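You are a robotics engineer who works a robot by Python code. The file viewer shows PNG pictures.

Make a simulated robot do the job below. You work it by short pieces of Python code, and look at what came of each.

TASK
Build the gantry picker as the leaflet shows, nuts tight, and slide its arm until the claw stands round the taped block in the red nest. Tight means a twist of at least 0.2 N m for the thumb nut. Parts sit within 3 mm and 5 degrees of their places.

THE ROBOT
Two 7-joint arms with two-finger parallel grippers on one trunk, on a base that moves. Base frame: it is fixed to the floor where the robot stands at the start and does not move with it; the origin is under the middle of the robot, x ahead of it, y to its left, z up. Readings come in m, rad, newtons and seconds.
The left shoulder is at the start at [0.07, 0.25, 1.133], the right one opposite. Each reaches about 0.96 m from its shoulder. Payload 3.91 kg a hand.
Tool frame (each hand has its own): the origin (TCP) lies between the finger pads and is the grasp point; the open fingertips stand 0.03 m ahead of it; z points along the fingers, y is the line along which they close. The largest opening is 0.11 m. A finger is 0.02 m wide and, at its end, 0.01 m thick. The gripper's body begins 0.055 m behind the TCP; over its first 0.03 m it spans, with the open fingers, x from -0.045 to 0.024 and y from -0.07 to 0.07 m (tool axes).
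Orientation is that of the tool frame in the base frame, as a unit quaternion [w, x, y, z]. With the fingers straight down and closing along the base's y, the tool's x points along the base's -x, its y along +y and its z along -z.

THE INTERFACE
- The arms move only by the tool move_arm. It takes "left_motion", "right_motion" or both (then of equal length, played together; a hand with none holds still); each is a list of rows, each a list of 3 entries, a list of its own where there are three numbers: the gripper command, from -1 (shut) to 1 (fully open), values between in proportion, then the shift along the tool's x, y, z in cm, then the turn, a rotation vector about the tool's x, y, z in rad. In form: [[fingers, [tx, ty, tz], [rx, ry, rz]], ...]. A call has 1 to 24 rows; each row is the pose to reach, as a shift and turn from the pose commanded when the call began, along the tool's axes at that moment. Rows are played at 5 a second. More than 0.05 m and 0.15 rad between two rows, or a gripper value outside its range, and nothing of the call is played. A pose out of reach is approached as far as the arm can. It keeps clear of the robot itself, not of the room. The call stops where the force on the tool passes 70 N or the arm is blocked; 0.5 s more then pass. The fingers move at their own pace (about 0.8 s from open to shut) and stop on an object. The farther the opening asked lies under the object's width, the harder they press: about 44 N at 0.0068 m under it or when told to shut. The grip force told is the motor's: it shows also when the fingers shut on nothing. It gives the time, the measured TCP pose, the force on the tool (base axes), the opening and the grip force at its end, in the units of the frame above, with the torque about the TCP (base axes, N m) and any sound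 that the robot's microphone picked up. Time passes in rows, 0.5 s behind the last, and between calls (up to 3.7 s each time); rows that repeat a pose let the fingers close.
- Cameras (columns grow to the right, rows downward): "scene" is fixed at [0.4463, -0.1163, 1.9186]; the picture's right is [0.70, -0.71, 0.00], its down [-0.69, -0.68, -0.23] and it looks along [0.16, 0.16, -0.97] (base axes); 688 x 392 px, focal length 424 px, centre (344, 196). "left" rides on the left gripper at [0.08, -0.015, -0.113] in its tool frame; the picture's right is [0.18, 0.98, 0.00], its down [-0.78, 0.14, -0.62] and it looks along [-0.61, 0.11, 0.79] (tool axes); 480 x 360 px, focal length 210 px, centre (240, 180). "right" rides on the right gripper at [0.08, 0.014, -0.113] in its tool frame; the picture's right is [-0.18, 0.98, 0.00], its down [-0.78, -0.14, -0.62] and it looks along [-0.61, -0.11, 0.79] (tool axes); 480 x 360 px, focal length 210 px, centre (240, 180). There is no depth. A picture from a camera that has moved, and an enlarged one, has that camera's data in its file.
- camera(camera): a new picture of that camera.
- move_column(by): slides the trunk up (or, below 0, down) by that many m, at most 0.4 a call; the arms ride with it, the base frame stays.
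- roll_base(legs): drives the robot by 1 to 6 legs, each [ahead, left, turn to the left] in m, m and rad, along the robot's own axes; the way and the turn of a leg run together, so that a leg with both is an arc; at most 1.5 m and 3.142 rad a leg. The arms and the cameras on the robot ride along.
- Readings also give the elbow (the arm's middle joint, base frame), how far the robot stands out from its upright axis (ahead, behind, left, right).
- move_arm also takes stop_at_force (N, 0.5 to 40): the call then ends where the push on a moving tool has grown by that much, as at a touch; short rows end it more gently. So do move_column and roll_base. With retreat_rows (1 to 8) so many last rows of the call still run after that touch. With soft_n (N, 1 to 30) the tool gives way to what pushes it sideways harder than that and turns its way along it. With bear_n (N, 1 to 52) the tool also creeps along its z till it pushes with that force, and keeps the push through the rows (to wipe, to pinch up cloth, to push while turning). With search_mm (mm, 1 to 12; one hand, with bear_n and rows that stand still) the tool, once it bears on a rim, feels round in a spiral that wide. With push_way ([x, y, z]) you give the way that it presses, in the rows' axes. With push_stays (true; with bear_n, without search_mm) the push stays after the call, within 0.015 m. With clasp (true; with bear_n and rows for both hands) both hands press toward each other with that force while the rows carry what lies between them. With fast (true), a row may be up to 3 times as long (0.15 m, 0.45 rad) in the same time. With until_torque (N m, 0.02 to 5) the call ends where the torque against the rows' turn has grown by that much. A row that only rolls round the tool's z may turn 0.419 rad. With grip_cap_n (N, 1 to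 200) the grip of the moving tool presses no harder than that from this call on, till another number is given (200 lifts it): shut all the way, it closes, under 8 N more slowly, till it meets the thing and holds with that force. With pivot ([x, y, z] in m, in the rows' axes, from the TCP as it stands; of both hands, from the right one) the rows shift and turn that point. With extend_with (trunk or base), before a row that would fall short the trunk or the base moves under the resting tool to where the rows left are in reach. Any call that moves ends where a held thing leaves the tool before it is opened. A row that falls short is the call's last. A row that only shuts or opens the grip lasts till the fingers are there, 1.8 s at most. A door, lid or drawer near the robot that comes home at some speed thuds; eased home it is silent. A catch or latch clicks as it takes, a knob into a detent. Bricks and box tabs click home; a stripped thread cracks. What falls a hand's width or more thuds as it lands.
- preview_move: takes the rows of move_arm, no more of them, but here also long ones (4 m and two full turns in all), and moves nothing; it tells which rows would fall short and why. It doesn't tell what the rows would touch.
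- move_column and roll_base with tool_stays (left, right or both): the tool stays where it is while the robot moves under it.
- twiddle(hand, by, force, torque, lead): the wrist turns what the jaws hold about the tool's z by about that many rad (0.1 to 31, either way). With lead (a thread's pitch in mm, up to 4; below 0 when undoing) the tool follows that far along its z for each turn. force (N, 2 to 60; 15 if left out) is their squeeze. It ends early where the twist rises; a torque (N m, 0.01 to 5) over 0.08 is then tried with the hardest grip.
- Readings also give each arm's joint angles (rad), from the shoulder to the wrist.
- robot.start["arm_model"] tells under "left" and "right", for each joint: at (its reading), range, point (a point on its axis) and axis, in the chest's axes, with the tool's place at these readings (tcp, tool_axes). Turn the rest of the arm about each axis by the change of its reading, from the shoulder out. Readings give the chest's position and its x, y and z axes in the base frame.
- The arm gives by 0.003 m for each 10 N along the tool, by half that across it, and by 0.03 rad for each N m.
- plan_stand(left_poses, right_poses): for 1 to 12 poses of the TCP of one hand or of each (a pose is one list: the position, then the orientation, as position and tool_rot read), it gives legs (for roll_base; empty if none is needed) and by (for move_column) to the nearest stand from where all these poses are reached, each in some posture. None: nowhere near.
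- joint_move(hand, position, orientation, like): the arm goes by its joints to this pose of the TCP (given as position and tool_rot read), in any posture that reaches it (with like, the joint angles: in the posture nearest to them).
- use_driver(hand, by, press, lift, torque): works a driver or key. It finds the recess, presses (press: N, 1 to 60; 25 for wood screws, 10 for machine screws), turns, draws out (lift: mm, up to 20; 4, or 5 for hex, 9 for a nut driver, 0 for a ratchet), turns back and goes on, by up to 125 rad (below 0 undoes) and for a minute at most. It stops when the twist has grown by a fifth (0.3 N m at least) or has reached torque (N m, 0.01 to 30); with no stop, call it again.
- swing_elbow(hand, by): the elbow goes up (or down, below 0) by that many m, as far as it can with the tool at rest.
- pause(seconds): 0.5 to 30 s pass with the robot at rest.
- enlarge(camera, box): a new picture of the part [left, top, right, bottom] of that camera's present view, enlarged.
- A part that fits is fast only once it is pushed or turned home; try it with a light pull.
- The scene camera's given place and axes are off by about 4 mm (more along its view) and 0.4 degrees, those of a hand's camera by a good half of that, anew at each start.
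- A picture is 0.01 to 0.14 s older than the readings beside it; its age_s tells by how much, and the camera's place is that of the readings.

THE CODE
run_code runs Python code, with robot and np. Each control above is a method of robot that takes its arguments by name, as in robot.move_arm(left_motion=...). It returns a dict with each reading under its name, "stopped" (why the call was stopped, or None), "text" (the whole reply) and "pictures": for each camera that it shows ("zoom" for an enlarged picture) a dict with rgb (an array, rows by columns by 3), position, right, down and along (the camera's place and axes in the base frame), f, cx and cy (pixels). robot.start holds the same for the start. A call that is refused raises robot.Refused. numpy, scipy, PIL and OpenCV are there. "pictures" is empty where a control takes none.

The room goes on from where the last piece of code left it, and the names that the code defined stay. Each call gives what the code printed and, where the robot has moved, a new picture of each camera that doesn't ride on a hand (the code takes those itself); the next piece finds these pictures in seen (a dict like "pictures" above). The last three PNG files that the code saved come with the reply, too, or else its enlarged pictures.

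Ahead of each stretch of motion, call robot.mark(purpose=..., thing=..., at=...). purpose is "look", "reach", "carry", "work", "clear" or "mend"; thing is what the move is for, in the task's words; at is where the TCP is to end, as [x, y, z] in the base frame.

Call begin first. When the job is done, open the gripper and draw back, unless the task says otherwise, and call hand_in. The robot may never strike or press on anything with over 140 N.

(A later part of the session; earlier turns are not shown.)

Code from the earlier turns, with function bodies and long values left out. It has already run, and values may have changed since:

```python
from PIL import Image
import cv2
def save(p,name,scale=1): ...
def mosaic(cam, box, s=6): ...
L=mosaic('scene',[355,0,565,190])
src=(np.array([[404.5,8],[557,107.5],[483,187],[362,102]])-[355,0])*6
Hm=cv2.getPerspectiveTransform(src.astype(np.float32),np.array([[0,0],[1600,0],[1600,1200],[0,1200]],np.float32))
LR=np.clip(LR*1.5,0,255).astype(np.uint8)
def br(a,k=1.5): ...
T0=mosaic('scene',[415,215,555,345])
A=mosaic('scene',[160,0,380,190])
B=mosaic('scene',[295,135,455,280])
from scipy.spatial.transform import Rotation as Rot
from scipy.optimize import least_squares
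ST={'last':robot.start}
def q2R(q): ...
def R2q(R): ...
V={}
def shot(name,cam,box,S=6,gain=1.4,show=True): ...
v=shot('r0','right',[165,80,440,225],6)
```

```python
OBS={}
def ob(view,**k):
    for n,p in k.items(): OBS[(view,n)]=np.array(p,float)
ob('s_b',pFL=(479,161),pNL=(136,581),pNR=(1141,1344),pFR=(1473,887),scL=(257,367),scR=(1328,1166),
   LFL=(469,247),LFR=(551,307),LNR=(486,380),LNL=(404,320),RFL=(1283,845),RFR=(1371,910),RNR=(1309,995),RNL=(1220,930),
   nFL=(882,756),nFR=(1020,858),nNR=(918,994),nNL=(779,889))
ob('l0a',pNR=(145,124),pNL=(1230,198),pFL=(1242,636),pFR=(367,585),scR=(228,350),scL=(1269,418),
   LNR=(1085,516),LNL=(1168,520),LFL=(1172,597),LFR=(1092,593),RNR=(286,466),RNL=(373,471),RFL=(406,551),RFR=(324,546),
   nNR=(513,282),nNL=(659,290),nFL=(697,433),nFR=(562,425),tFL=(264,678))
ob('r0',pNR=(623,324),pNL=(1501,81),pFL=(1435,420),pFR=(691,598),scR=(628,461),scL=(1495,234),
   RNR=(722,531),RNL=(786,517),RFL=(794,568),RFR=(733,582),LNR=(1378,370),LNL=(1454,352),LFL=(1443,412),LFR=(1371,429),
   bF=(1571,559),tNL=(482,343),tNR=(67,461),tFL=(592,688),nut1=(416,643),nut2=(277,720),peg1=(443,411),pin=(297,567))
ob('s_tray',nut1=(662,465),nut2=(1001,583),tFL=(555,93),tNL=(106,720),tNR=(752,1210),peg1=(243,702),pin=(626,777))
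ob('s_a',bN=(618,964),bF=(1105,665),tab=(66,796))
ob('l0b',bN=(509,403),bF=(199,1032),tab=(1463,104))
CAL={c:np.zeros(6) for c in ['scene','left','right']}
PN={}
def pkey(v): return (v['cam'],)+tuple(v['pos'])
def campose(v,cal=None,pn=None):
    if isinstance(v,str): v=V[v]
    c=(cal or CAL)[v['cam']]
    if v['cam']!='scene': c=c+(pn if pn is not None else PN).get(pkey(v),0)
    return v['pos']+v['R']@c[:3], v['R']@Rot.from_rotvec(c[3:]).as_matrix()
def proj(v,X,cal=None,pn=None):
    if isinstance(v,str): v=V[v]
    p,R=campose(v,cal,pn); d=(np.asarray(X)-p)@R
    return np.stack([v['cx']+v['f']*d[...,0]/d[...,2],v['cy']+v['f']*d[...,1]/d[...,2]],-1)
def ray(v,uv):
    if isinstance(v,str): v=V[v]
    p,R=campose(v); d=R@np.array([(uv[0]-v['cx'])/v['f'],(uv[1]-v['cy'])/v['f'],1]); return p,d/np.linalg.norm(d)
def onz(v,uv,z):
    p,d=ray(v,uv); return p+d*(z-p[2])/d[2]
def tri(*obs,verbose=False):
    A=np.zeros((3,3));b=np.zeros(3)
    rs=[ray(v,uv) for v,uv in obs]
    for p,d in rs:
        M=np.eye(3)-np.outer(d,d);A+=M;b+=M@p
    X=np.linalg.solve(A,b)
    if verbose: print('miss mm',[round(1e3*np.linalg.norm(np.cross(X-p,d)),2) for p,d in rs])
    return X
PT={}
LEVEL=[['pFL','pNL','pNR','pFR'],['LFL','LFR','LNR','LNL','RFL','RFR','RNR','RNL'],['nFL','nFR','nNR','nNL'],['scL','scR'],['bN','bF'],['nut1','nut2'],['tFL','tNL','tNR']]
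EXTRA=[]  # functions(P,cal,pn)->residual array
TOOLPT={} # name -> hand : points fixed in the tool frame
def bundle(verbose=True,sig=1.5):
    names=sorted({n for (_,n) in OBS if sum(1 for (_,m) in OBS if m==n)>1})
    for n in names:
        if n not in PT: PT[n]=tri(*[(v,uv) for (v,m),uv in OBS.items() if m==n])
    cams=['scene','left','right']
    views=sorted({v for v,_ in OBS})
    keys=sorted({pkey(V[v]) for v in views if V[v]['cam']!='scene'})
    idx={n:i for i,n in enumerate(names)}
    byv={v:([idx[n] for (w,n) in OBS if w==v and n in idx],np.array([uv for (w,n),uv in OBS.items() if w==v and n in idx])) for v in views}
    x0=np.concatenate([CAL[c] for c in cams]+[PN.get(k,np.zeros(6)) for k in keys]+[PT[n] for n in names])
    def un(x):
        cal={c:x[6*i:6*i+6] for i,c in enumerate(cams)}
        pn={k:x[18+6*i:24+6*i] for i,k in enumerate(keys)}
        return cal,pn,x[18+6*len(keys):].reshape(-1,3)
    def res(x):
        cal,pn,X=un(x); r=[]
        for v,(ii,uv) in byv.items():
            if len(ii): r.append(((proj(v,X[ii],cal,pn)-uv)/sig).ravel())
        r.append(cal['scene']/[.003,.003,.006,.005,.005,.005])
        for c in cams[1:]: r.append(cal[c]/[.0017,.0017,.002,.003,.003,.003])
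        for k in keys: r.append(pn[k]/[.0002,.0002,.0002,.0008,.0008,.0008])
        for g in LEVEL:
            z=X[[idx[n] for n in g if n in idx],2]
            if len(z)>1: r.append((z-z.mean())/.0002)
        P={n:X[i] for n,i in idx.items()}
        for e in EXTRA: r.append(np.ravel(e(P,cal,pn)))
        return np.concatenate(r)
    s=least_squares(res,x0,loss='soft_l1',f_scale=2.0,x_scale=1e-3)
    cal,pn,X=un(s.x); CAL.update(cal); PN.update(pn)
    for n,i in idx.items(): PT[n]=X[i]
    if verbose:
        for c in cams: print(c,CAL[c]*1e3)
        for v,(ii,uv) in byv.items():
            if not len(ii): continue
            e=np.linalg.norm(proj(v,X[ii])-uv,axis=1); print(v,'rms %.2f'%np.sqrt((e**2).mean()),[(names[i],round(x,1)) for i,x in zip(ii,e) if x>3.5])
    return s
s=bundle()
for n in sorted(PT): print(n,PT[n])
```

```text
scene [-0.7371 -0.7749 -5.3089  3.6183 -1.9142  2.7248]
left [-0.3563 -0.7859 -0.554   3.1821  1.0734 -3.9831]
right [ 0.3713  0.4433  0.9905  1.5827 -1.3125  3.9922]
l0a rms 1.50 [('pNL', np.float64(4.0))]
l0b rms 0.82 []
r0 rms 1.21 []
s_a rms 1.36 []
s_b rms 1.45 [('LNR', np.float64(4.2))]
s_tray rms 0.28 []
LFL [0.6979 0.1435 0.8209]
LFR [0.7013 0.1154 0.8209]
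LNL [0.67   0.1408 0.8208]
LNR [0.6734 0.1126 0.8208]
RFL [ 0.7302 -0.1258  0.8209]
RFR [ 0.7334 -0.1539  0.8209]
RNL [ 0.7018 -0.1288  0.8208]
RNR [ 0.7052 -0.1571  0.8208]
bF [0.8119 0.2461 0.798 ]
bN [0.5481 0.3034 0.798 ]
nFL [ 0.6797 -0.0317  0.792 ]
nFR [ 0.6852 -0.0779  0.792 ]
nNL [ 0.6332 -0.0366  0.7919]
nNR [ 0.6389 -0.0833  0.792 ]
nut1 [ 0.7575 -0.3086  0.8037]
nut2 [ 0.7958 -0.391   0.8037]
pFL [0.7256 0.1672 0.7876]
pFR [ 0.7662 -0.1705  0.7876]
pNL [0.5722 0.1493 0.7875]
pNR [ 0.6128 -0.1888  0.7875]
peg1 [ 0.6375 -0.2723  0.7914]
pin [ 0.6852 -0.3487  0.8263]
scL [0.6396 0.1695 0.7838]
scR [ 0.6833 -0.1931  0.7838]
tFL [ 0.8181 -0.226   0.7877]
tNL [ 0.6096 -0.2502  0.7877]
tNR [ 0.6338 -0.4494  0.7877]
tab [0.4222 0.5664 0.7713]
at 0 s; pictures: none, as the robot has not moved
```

```python
Hm=cv2.getPerspectiveTransform(src.astype(np.float32),np.array([[0,0],[3200,0],[3200,2400],[0,2400]],np.float32))
LR=br(cv2.warpPerspective(L,Hm,(3200,2400),flags=cv2.INTER_CUBIC))
Image.fromarray(LR[960:1660,820:3160]).resize((1755,525)).save('a.png')
Image.fromarray(np.hstack([LR[1680:2380,440:1240],LR[1680:2380,2200:3050]])).save('b.png')
shot('r0t','right',[170,130,270,220],12)
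def sq(v,pts,z):
    P=np.array([onz(v,p,z) for p in pts]); d=np.roll(P,-1,0)-P
    print('c',P.mean(0),'len',np.linalg.norm(d,axis=1)*1e3,'ang',np.degrees(np.arctan2(d[:,1],d[:,0])))
    return P
def vert(v,uv0,z0,uv1):
    X=onz(v,uv0,z0); p,d=ray(v,uv1); t=((X-p)[:2]@d[:2])/(d[:2]@d[:2]); Y=p+t*d; return X,Y
print('post1',vert('s_tray',(577,276),0.80,(717,215)))
print('post2',vert('s_tray',(830,462),0.80,(1003,423)))
for z in (0.93,0.94):
    sq('s_tray',[(717,215),(762,150),(832,201),(786,267)],z)
    sq('s_tray',[(1003,423),(1048,356),(1121,409),(1077,476)],z)
print('stand',vert('s_tray',(774,808),0.7877,(1019,808)))
print('green',onz('l0b',(764,790),0.80))
print('block',vert('s_a',(749,410),0.778,(741,378)),vert('s_a',(701,458),0.778,(693,428)))
sq('s_a',[(691,334),(741,378),(693,428)],0.814)
```

```text
post1 (array([ 0.7808, -0.261 ,  0.8   ]), array([ 0.781 , -0.2605,  0.9149]))
post2 (array([ 0.79  , -0.3401,  0.8   ]), array([ 0.7899, -0.3402,  0.9162]))
c [ 0.7867 -0.2669  0.93  ] len [19.402  19.6589 19.6877 19.5368] ang [   7.      -83.5601 -173.3694   95.5994]
c [ 0.7961 -0.3459  0.93  ] len [19.5759 20.0157 19.3784 20.1278] ang [   6.9186  -83.4596 -172.7491   97.1056]
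c [ 0.7832 -0.2654  0.94  ] len [19.2068 19.4611 19.4896 19.3403] ang [   7.      -83.5601 -173.3694   95.5994]
c [ 0.7926 -0.3436  0.94  ] len [19.3789 19.8143 19.1834 19.9252] ang [   6.9186  -83.4596 -172.7491   97.1056]
stand (array([ 0.7146, -0.3894,  0.7877]), array([ 0.7145, -0.3895,  0.9496]))
green [0.6577 0.4408 0.8   ]
block (array([0.7924, 0.4757, 0.778 ]), array([0.7926, 0.4756, 0.8077])) (array([0.7576, 0.4737, 0.778 ]), array([0.7582, 0.4734, 0.8065]))
c [0.7789 0.4828 0.814 ] len [34.5397 34.721  50.4962] ang [ -89.0031 -175.3857   47.6648]
at 0 s; pictures: a.png, b.png, r0t.png
```

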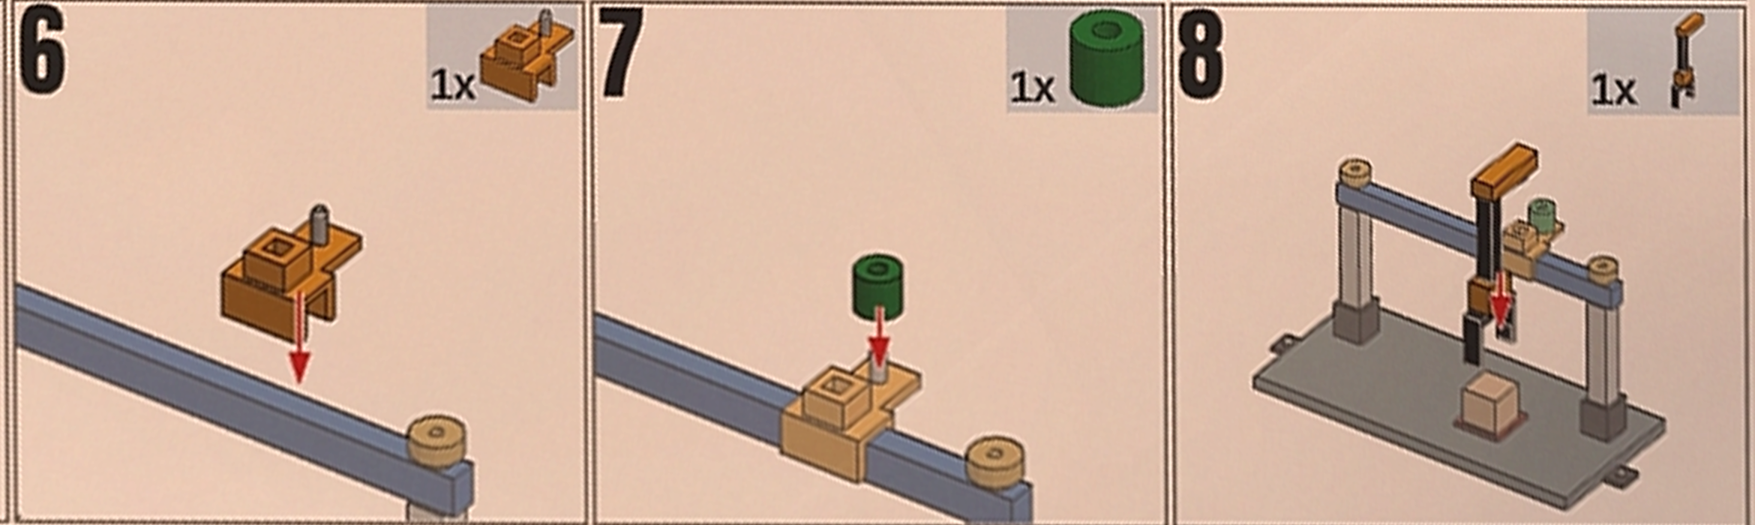

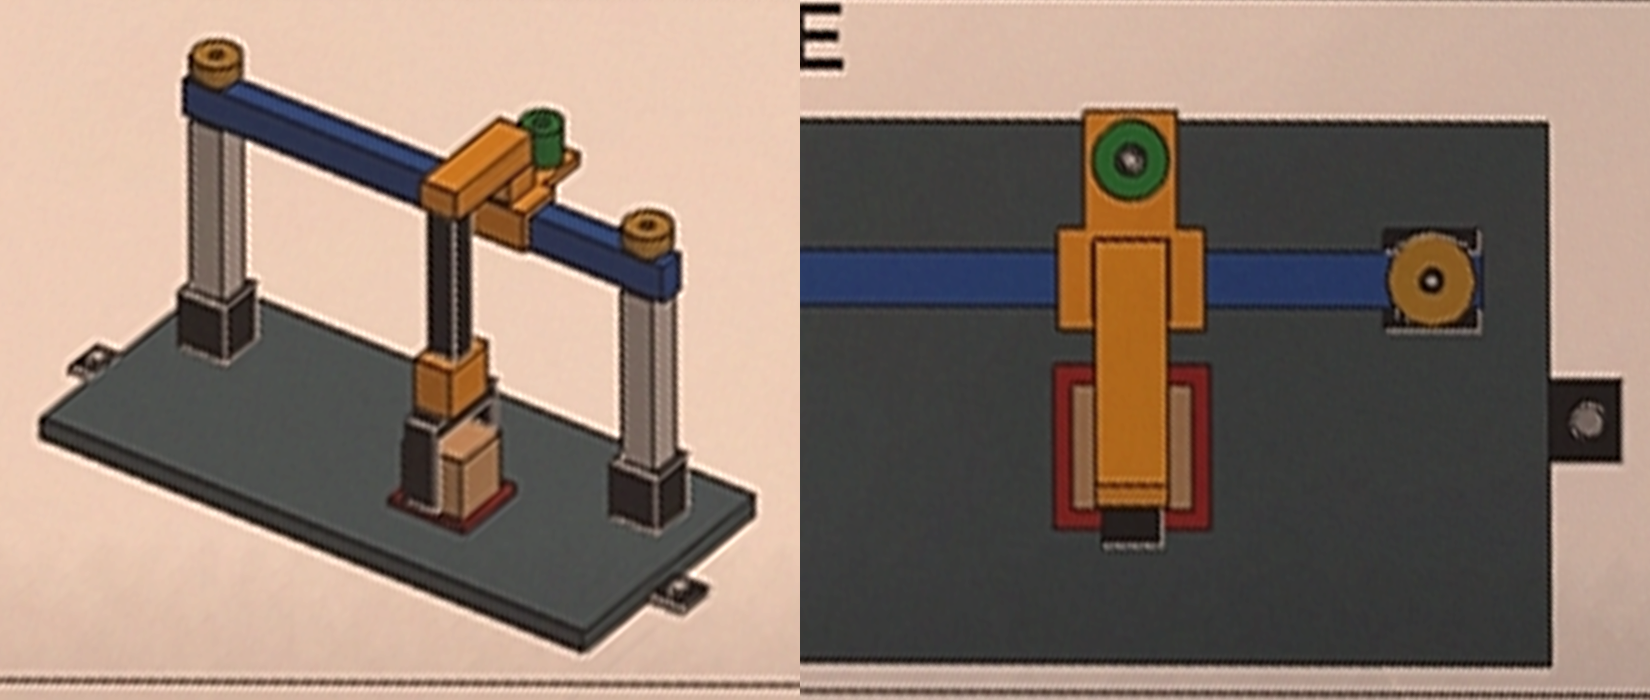

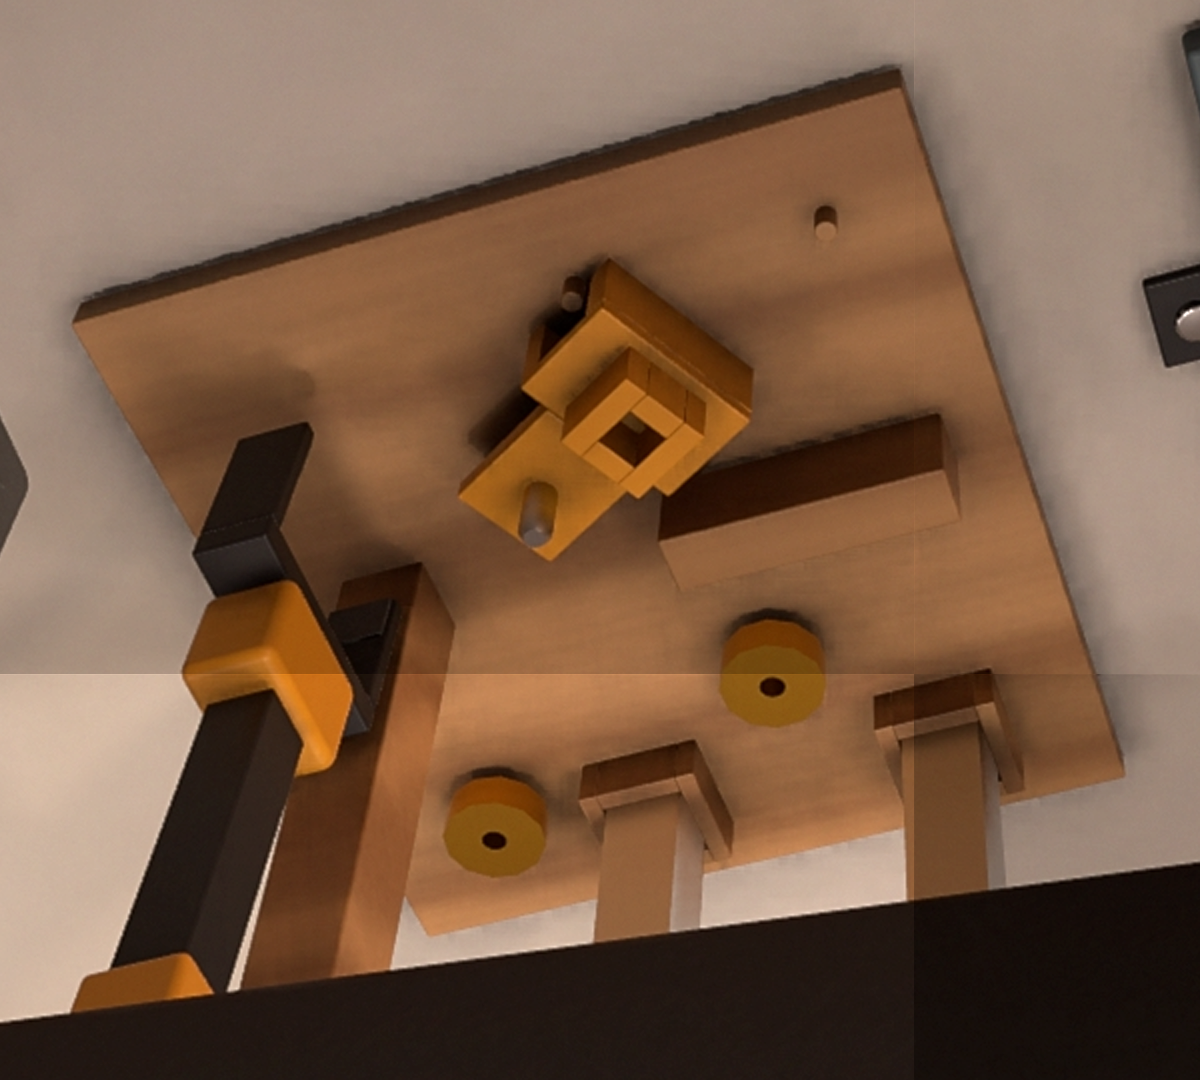

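```python
def RD(yaw): return Rot.from_euler('z',yaw,degrees=True).as_matrix()@np.diag([-1.,1,-1])
def pose(p,yaw): return [float(x) for x in list(p)+R2q(RD(yaw))]
lp=[pose([0.775,0.49,0.818],2),pose([0.775,0.49,0.9],2),pose([0.659,-0.057,0.83],7),pose([0.68,0.275,0.81],-12),pose([0.702,-0.007,0.95],-83),pose([0.702,-0.007,1.02],-83),pose([0.658,0.441,0.81],0),pose([0.73,0.0,1.02],-20)]
rp=[pose([0.79,-0.27,0.91],7),pose([0.80,-0.348,1.0],7),pose([0.686,0.128,0.91],7),pose([0.686,0.128,1.02],7),pose([0.796,-0.391,0.822],-30),pose([0.66,-0.32,0.84],-50),pose([0.70,-0.40,1.03],7),pose([0.68,0,1.03],7)]
print(robot.plan_stand(left_poses=lp,right_poses=rp))
AM=robot.start['arm_model']
def fk(h,q,all_=False):
    m=AM[h]; R=np.eye(3); t=np.zeros(3); pts=[]
    for i in range(7):
        a=np.array(m['axis'][i]); a/=np.linalg.norm(a); p=np.array(m['point'][i])
        pts.append(R@p+t)
        Ri=Rot.from_rotvec(a*(q[i]-m['at'][i])).as_matrix()
        t=R@(p-Ri@p)+t; R=R@Ri
    out=(R@np.array(m['tcp'])+t, R@np.array(m['tool_axes']).T)
    return out+(np.array(pts),) if all_ else out
def ik(h,p,R,q0,chest=np.array([0.005,-0.0005,1.1317])):
    lo,hi=np.array(AM[h]['range']).T
    q0=np.clip(q0,lo+1e-3,hi-1e-3)
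    def f(q):
        a,b=fk(h,q); return np.r_[(a+chest-p)*100,Rot.from_matrix(b@R.T).as_rotvec()*30,(q-q0)*0.05]
    s=least_squares(f,q0,bounds=(lo,hi)); return s.x,np.linalg.norm(s.fun[:6])
for dx in (0,0.08,0.12):
  print('dx',dx)
  for h,ps in (('left',lp),('right',rp)):
    for P in ps:
        q,e=ik(h,np.array(P[:3]),q2R(P[3:]),np.array(robot.start[h+'_joint angles']),np.array([0.005+dx,0,1.1317])); print(h,P[:3],q.round(2),round(e,2))
shot('s_full','scene',[0,0,688,392],2)
for uv in [(362,102),(483,187)]: print(onz('s_full',np.array(uv)*2,0.776))
for uv in [(171,133),(500,391),(648,214)]: print(onz('s_full',np.array(uv)*2,0.776))
```

```text
{'stopped': None, 'text': 'legs: [[0.15, 0.075, 0.0]]\nby: 0.0', 'legs': [[0.15, 0.075, 0.0]], 'by': 0.0, 'pictures': {}}
dx 0
left [0.775, 0.49, 0.818] [ 1.41  0.66 -1.62  0.73 -1.57  1.36 -3.  ] 2.1
left [0.775, 0.49, 0.9] [ 1.52  0.69 -1.6   0.76 -1.57  1.48 -3.  ] 1.61
left [0.659, -0.057, 0.83] [ 1.32  0.06 -1.48  1.12 -1.82  1.54 -1.96] 0.0
left [0.68, 0.275, 0.81] [ 1.27  0.69 -1.43  1.36 -1.79  1.48 -2.68] 0.0
left [0.702, -0.007, 0.95] [ 1.79  0.2  -1.9   1.52 -1.57  1.25 -3.  ] 12.84
left [0.702, -0.007, 1.02] [ 1.76  0.23 -1.67  1.5  -1.57  1.48 -3.  ] 13.59
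left [0.658, 0.441, 0.81] [ 1.24  0.94 -1.39  1.33 -1.74  1.44 -2.76] 0.0
left [0.73, 0.0, 1.02] [ 1.6   0.07 -1.38  0.91 -1.66  1.74 -2.65] 0.0
right [0.79, -0.27, 0.91] [ 1.5   0.43 -1.52  0.83 -1.63  1.55 -2.86] 0.0
right [0.8, -0.348, 1.0] [ 1.64  0.48 -1.55  0.74 -1.57  1.65 -3.  ] 0.55
right [0.686, 0.128, 0.91] [ 1.51 -0.16 -1.57  0.82 -1.62  1.54 -2.29] 0.0
right [0.686, 0.128, 1.02] [ 1.66 -0.17 -1.5   0.79 -1.54  1.67 -2.3 ] 0.0
right [0.796, -0.391, 0.822] [ 1.39  0.47 -1.53  0.59 -1.62  1.42 -2.5 ] 0.0
right [0.66, -0.32, 0.84] [ 1.33  0.81 -1.48  1.45 -1.72  1.48 -1.62] 0.0
right [0.7, -0.4, 1.03] [ 1.62  0.81 -1.42  1.23 -1.6   1.76 -2.85] 0.0
right [0.68, 0.0, 1.03] [ 1.65  0.17 -1.46  1.17 -1.55  1.72 -2.26] 0.0
dx 0.08
left [0.775, 0.49, 0.818] [ 1.27  0.87 -1.38  1.09 -1.72  1.45 -2.9 ] 0.0
left [0.775, 0.49, 0.9] [ 1.38  0.9  -1.35  1.14 -1.7   1.58 -2.88] 0.0
left [0.659, -0.057, 0.83] [ 1.28  0.15 -1.47  1.44 -1.86  1.59 -1.74] 0.0
left [0.68, 0.275, 0.81] [ 1.22  0.84 -1.43  1.67 -1.81  1.48 -2.52] 0.0
left [0.702, -0.007, 0.95] [ 1.72  0.26 -1.76  1.66 -1.57  1.4  -3.  ] 8.57
left [0.702, -0.007, 1.02] [ 1.66  0.27 -1.5   1.63 -1.57  1.65 -3.  ] 9.04
left [0.658, 0.441, 0.81] [ 1.2   1.12 -1.42  1.63 -1.74  1.4  -2.63] 0.0
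left [0.73, 0.0, 1.02] [ 1.56  0.21 -1.35  1.31 -1.64  1.78 -2.4 ] 0.0
right [0.79, -0.27, 0.91] [ 1.47  0.64 -1.49  1.29 -1.65  1.57 -2.63] 0.0
right [0.8, -0.348, 1.0] [ 1.59  0.72 -1.45  1.2  -1.61  1.7  -2.79] 0.0
right [0.686, 0.128, 0.91] [ 1.5  -0.03 -1.55  1.21 -1.64  1.56 -2.02] 0.0
right [0.686, 0.128, 1.02] [ 1.65 -0.04 -1.47  1.19 -1.53  1.69 -2.02] 0.0
right [0.796, -0.391, 0.822] [ 1.35  0.75 -1.5   1.13 -1.68  1.43 -2.24] 0.0
right [0.66, -0.32, 0.84] [ 1.29  0.96 -1.47  1.75 -1.75  1.48 -1.48] 0.0
right [0.7, -0.4, 1.03] [ 1.58  1.   -1.37  1.56 -1.56  1.79 -2.7 ] 0.0
right [0.68, 0.0, 1.03] [ 1.62  0.27 -1.42  1.5  -1.53  1.74 -2.03] 0.0
dx 0.12
left [0.775, 0.49, 0.818] [ 1.24  0.98 -1.38  1.27 -1.72  1.44 -2.83] 0.0
left [0.775, 0.49, 0.9] [ 1.35  1.01 -1.34  1.32 -1.69  1.58 -2.81] 0.0
left [0.659, -0.057, 0.83] [ 1.25  0.18 -1.47  1.58 -1.88  1.61 -1.64] 0.0
left [0.68, 0.275, 0.81] [ 1.2   0.9  -1.44  1.81 -1.83  1.47 -2.45] 0.0
left [0.702, -0.007, 0.95] [ 1.68  0.28 -1.7   1.73 -1.57  1.46 -3.  ] 6.38
left [0.702, -0.007, 1.02] [ 1.61  0.28 -1.43  1.7  -1.57  1.72 -3.  ] 6.7
left [0.658, 0.441, 0.81] [ 1.19  1.21 -1.44  1.76 -1.75  1.38 -2.58] 0.0
left [0.73, 0.0, 1.02] [ 1.54  0.25 -1.34  1.46 -1.62  1.8  -2.28] 0.0
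right [0.79, -0.27, 0.91] [ 1.45  0.73 -1.47  1.46 -1.66  1.58 -2.54] 0.0
right [0.8, -0.348, 1.0] [ 1.57  0.81 -1.42  1.38 -1.6   1.72 -2.7 ] 0.0
right [0.686, 0.128, 0.91] [ 1.48 -0.   -1.55  1.36 -1.66  1.58 -1.9 ] 0.0
right [0.686, 0.128, 1.02] [ 1.64 -0.01 -1.46  1.34 -1.53  1.69 -1.9 ] 0.0
right [0.796, -0.391, 0.822] [ 1.33  0.85 -1.5   1.32 -1.7   1.43 -2.15] 0.0
right [0.66, -0.32, 0.84] [ 1.27  1.04 -1.47  1.89 -1.76  1.47 -1.42] 0.0
right [0.7, -0.4, 1.03] [ 1.57  1.08 -1.34  1.7  -1.54  1.8  -2.64] 0.0
right [0.68, 0.0, 1.03] [ 1.62  0.3  -1.41  1.63 -1.51  1.74 -1.92] 0.0
[0.8758 0.236  0.776 ]
[ 0.9266 -0.1835  0.776 ]
[0.421  0.5623 0.776 ]
[ 0.5519 -0.555   0.776 ]
[ 1.1847 -0.5564  0.776 ]
at 0 s; pictures: scene, s_full.png
```

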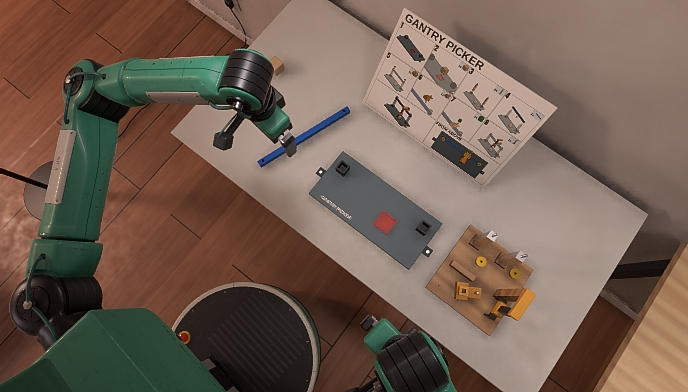

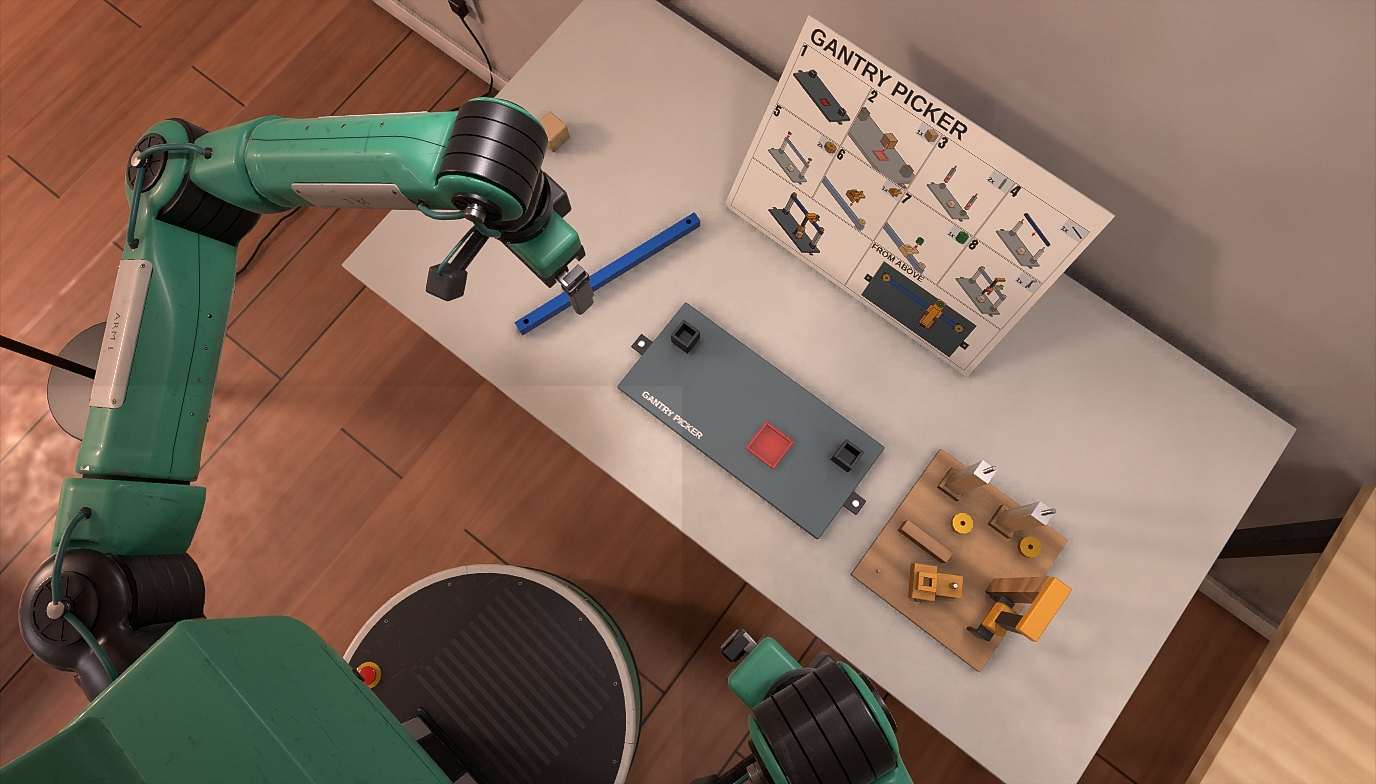

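```python
def upd(r,hands=('left','right'),quiet=False):
    ST['last']={**ST['last'],**{k:v for k,v in r.items() if k!='pictures'}}
    if not quiet:
        known=set(robot.start.keys())
        print('t',r.get('time_s'),'stopped:',r['stopped'],{k:v for k,v in r.items() if k not in known})
        for h in hands:
            if h+'_position' in r:
                R=q2R(r[h+'_tool_rot'])
                print(' ',h,np.array(r[h+'_position']),'yaw %.2f'%yawof(R),'zax',R[:2,2],'F',r[h+'_force'],'T',r[h+'_ft_torque'],'w',r[h+'_gripper_width'],'g',r[h+'_grip_force'],'q',np.round(r[h+'_joint angles'],2))
    return r
def yawof(R): return np.degrees(np.arctan2(-R[1,0],-R[0,0]))
def cur(h): return np.array(ST['last'][h+'_position']),q2R(ST['last'][h+'_tool_rot'])
G={'left':1.0,'right':1.0}
def gw(w): return float(np.clip(w/0.055-1,-1,1))
def dense(h,wps,blend=0.04):
    # wps: list of (pos, yaw or R or None, grip or None)
    p0,R0=cur(h); P=[p0];Rs=[R0];g=[G[h]]
    for w in wps:
        P.append(np.array(w[0],float))
        o=w[1] if len(w)>1 else None
        Rs.append(Rs[-1] if o is None else (RD(o) if np.isscalar(o) else o))
        g.append(g[-1] if len(w)<3 or w[2] is None else w[2])
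    rv=[np.zeros(3)]
    for R in Rs[1:]:
        v=Rot.from_matrix(R0.T@R).as_rotvec(); n=np.linalg.norm(v)
        if n>1e-6:
            v2=v*(n-2*np.pi)/n
            if np.linalg.norm(v2-rv[-1])<np.linalg.norm(v-rv[-1]): v=v2
        rv.append(v)
    X=np.array([np.r_[R0.T@(p-p0),v,gg] for p,v,gg in zip(P,rv,g)])
    def dist(a,b): return max(np.linalg.norm((a-b)[:3]),np.linalg.norm((a-b)[3:6])/3,1e-6)
    pts=[X[0]]
    for i in range(1,len(X)-1):
        d0,d1=dist(X[i-1],X[i]),dist(X[i],X[i+1])
        a=X[i]+(X[i-1]-X[i])*min(blend/d0,.5); b=X[i]+(X[i+1]-X[i])*min(blend/d1,.5)
        for t in np.linspace(0,1,12): pts.append((1-t)**2*a+2*t*(1-t)*X[i]+t*t*b)
    pts.append(X[-1]); pts=np.array(pts)
    s=np.r_[0,np.cumsum([dist(a,b) for a,b in zip(pts[:-1],pts[1:])])]
    return pts,s
def prof(n):
    k=np.arange(n)+.5; w=np.minimum(1,np.minimum(k,n-k)/2.0); return np.cumsum(w)/w.sum(), w.max()/w.sum()
def nrows(L,step):
    n=2
    while prof(n)[1]*L>step: n+=1
    return n
def mkrows(pts,s,n):
    u=prof(n)[0]*s[-1]; Y=np.array([np.interp(u,s,pts[:,j]) for j in range(7)]).T
    return [[float(np.clip(y[6],-1,1)),[float(a*100) for a in y[:3]],[float(a) for a in y[3:6]]] for y in Y]
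def go(left=None,right=None,step=0.04,blend=0.04,hold=0,preview=False,**kw):
    D={h:dense(h,w,blend) for h,w in (('left',left),('right',right)) if w is not None}
    n=min(24-hold,max(nrows(s[-1],step) for _,s in D.values()))
    args={}
    for h,(p,s) in D.items():
        rows=mkrows(p,s,n); args[h+'_motion']=rows+[rows[-1]]*hold
    if preview:
        print(n,robot.preview_move(**args)['text']); return
    r=robot.move_arm(**args,**kw)
    for h in D: G[h]=args[h+'_motion'][-1][0]
    return upd(r,list(D))
def grip(h,g,n=1,**kw):
    r=robot.move_arm(**{h+'_motion':[[g,[0,0,0],[0,0,0]]]*n},**kw); G[h]=g; return upd(r,[h])
print(onz('s_full',(600,610),0.3))
robot.mark(purpose='reach',thing='taped block',at=[0.722,0.268,1.138])
r=upd(robot.roll_base(legs=[[0.15,0.05,0]])); print(r['text'])
shot('l1','left',[0,0,480,220],3)
shot('r1','right',[0,0,480,220],3)
```

```text
[ 0.3055 -0.0192  0.3   ]
t 2.1 stopped: None {}
  left [0.7188 0.2667 1.1389] yaw -0.00 zax [-0.002  0.   ] F [0.0, 0.2, 0.1] T [0.04, -0.02, 0.0] w 0.1099 g 0.0 q [ 1.67  0.71 -1.18  1.71 -1.42  2.01 -2.09]
  right [ 0.5894 -0.1868  1.1739] yaw -0.00 zax [-0.002 -0.002] F [0.5, -0.5, 0.4] T [0.02, 0.01, 0.01] w 0.1098 g 0.2 q [ 1.8   0.89 -1.15  2.05 -1.14  2.01 -1.85]
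time_s: 2.1
left_position: [0.7188, 0.2667, 1.1389]
left_tool_rot: [-0.001, 0.0, 1.0, 0.0]
left_force: [0.0, 0.2, 0.1]
left_ft_torque: [0.04, -0.02, 0.0]
left_gripper_width: 0.1099
left_grip_force: 0.0
left_joint angles: [1.667, 0.712, -1.175, 1.71, -1.424, 2.012, -2.094]
left_elbow: [0.5325, 0.5452, 1.1702]
right_position: [0.5894, -0.1868, 1.1739]
right_tool_rot: [-0.001, 0.0, 1.0, -0.001]
right_force: [0.5, -0.5, 0.4]
right_ft_torque: [0.02, 0.01, 0.01]
right_gripper_width: 0.1098
right_grip_force: 0.2
right_joint angles: [1.796, 0.887, -1.154, 2.049, -1.14, 2.011, -1.85]
right_elbow: [0.4771, -0.5, 1.1975]
trunk travel left (down, up): [-0.568, 0.372]
robot x, y, heading: [0.1503, 0.0499, 0.0]
stands out: [0.626, 0.29, 0.58, 0.628]
chest position: [0.1516, 0.0495, 1.1327]
chest axes: [[1.0, -0.0001, -0.0034], [0.0001, 1.0, 0.0003], [0.0034, -0.0003, 1.0]]
at 2 s; pictures: scene, l1.png, r1.png
```

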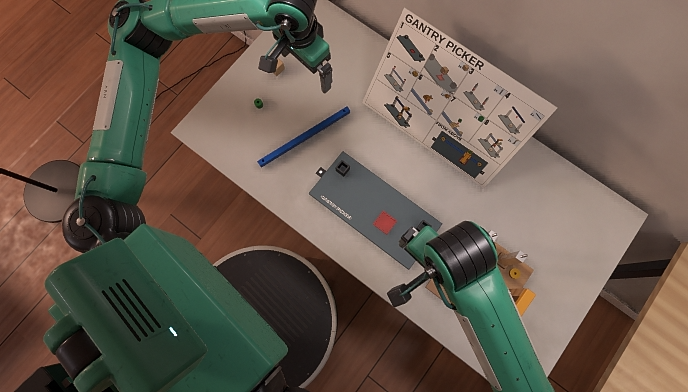

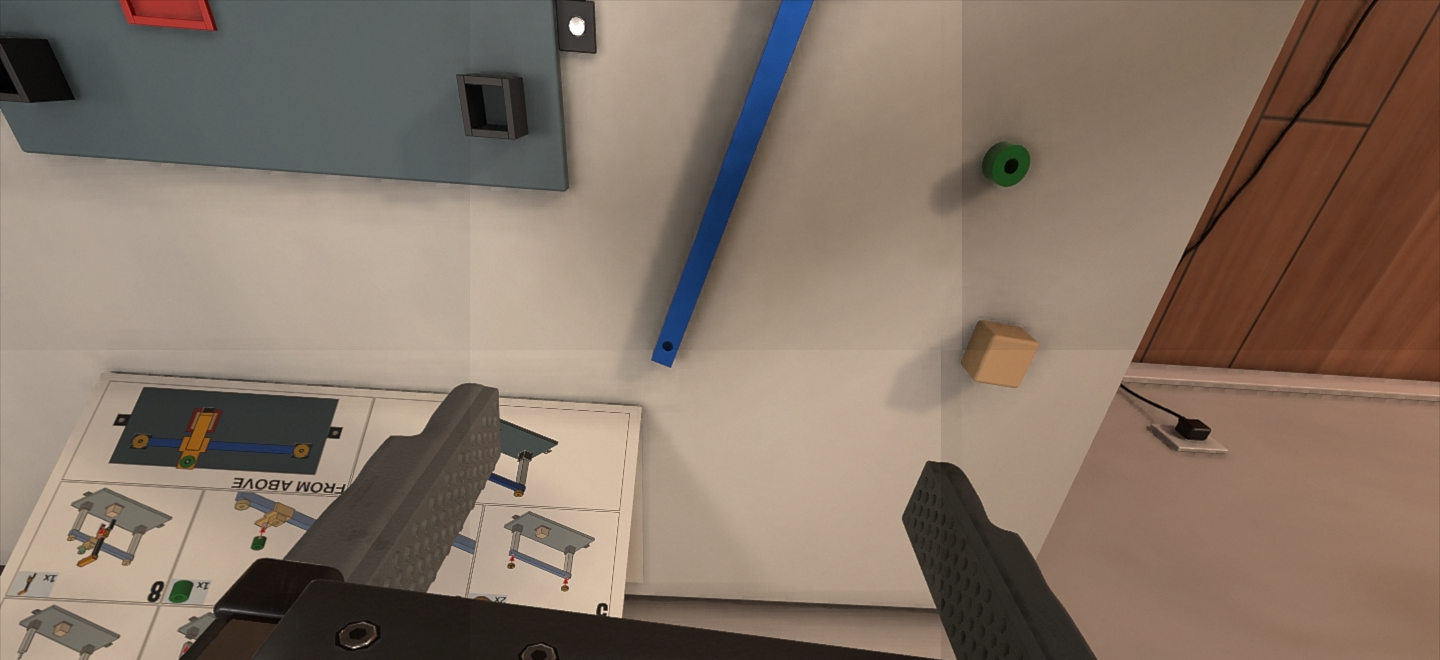

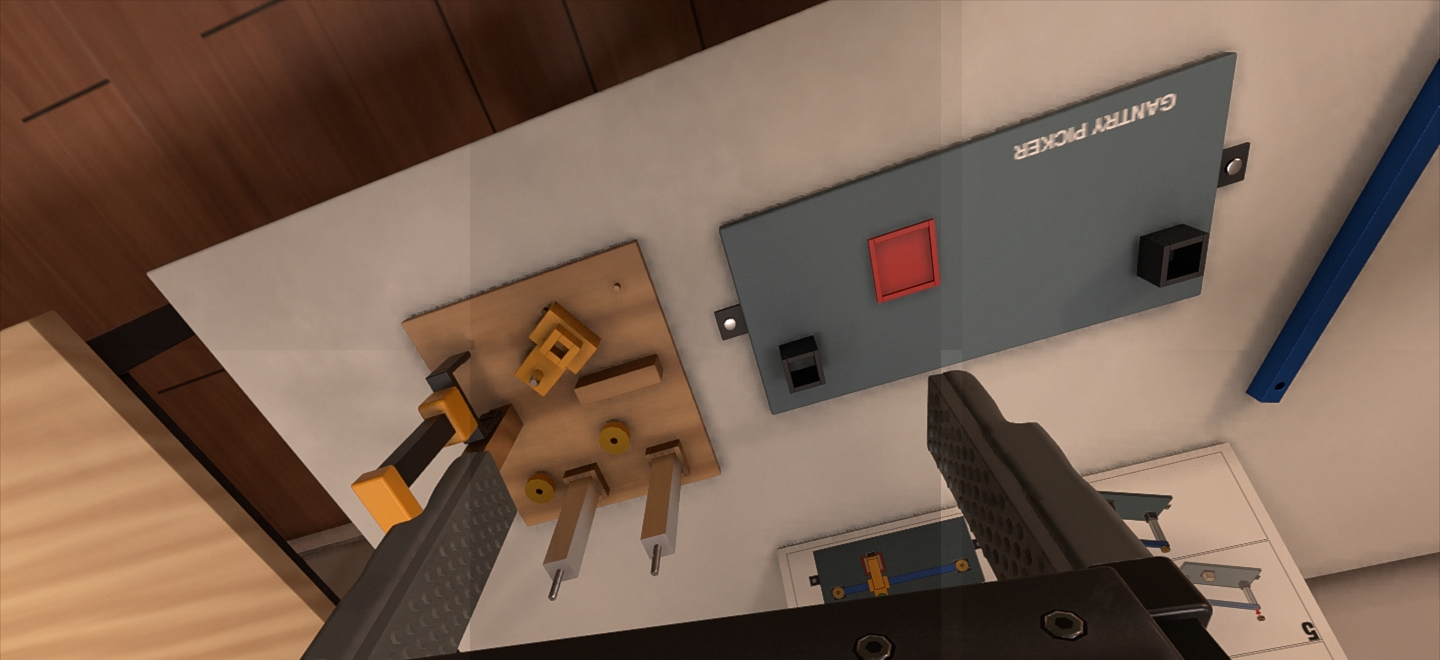

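```python
shot('l1','left',[130,0,370,145],6)
shot('r1a','right',[110,65,290,210],8)
shot('r1b','right',[230,10,440,145],7,gain=1.8);
```

```text
at 2 s; pictures: l1.png, r1a.png, r1b.png
```

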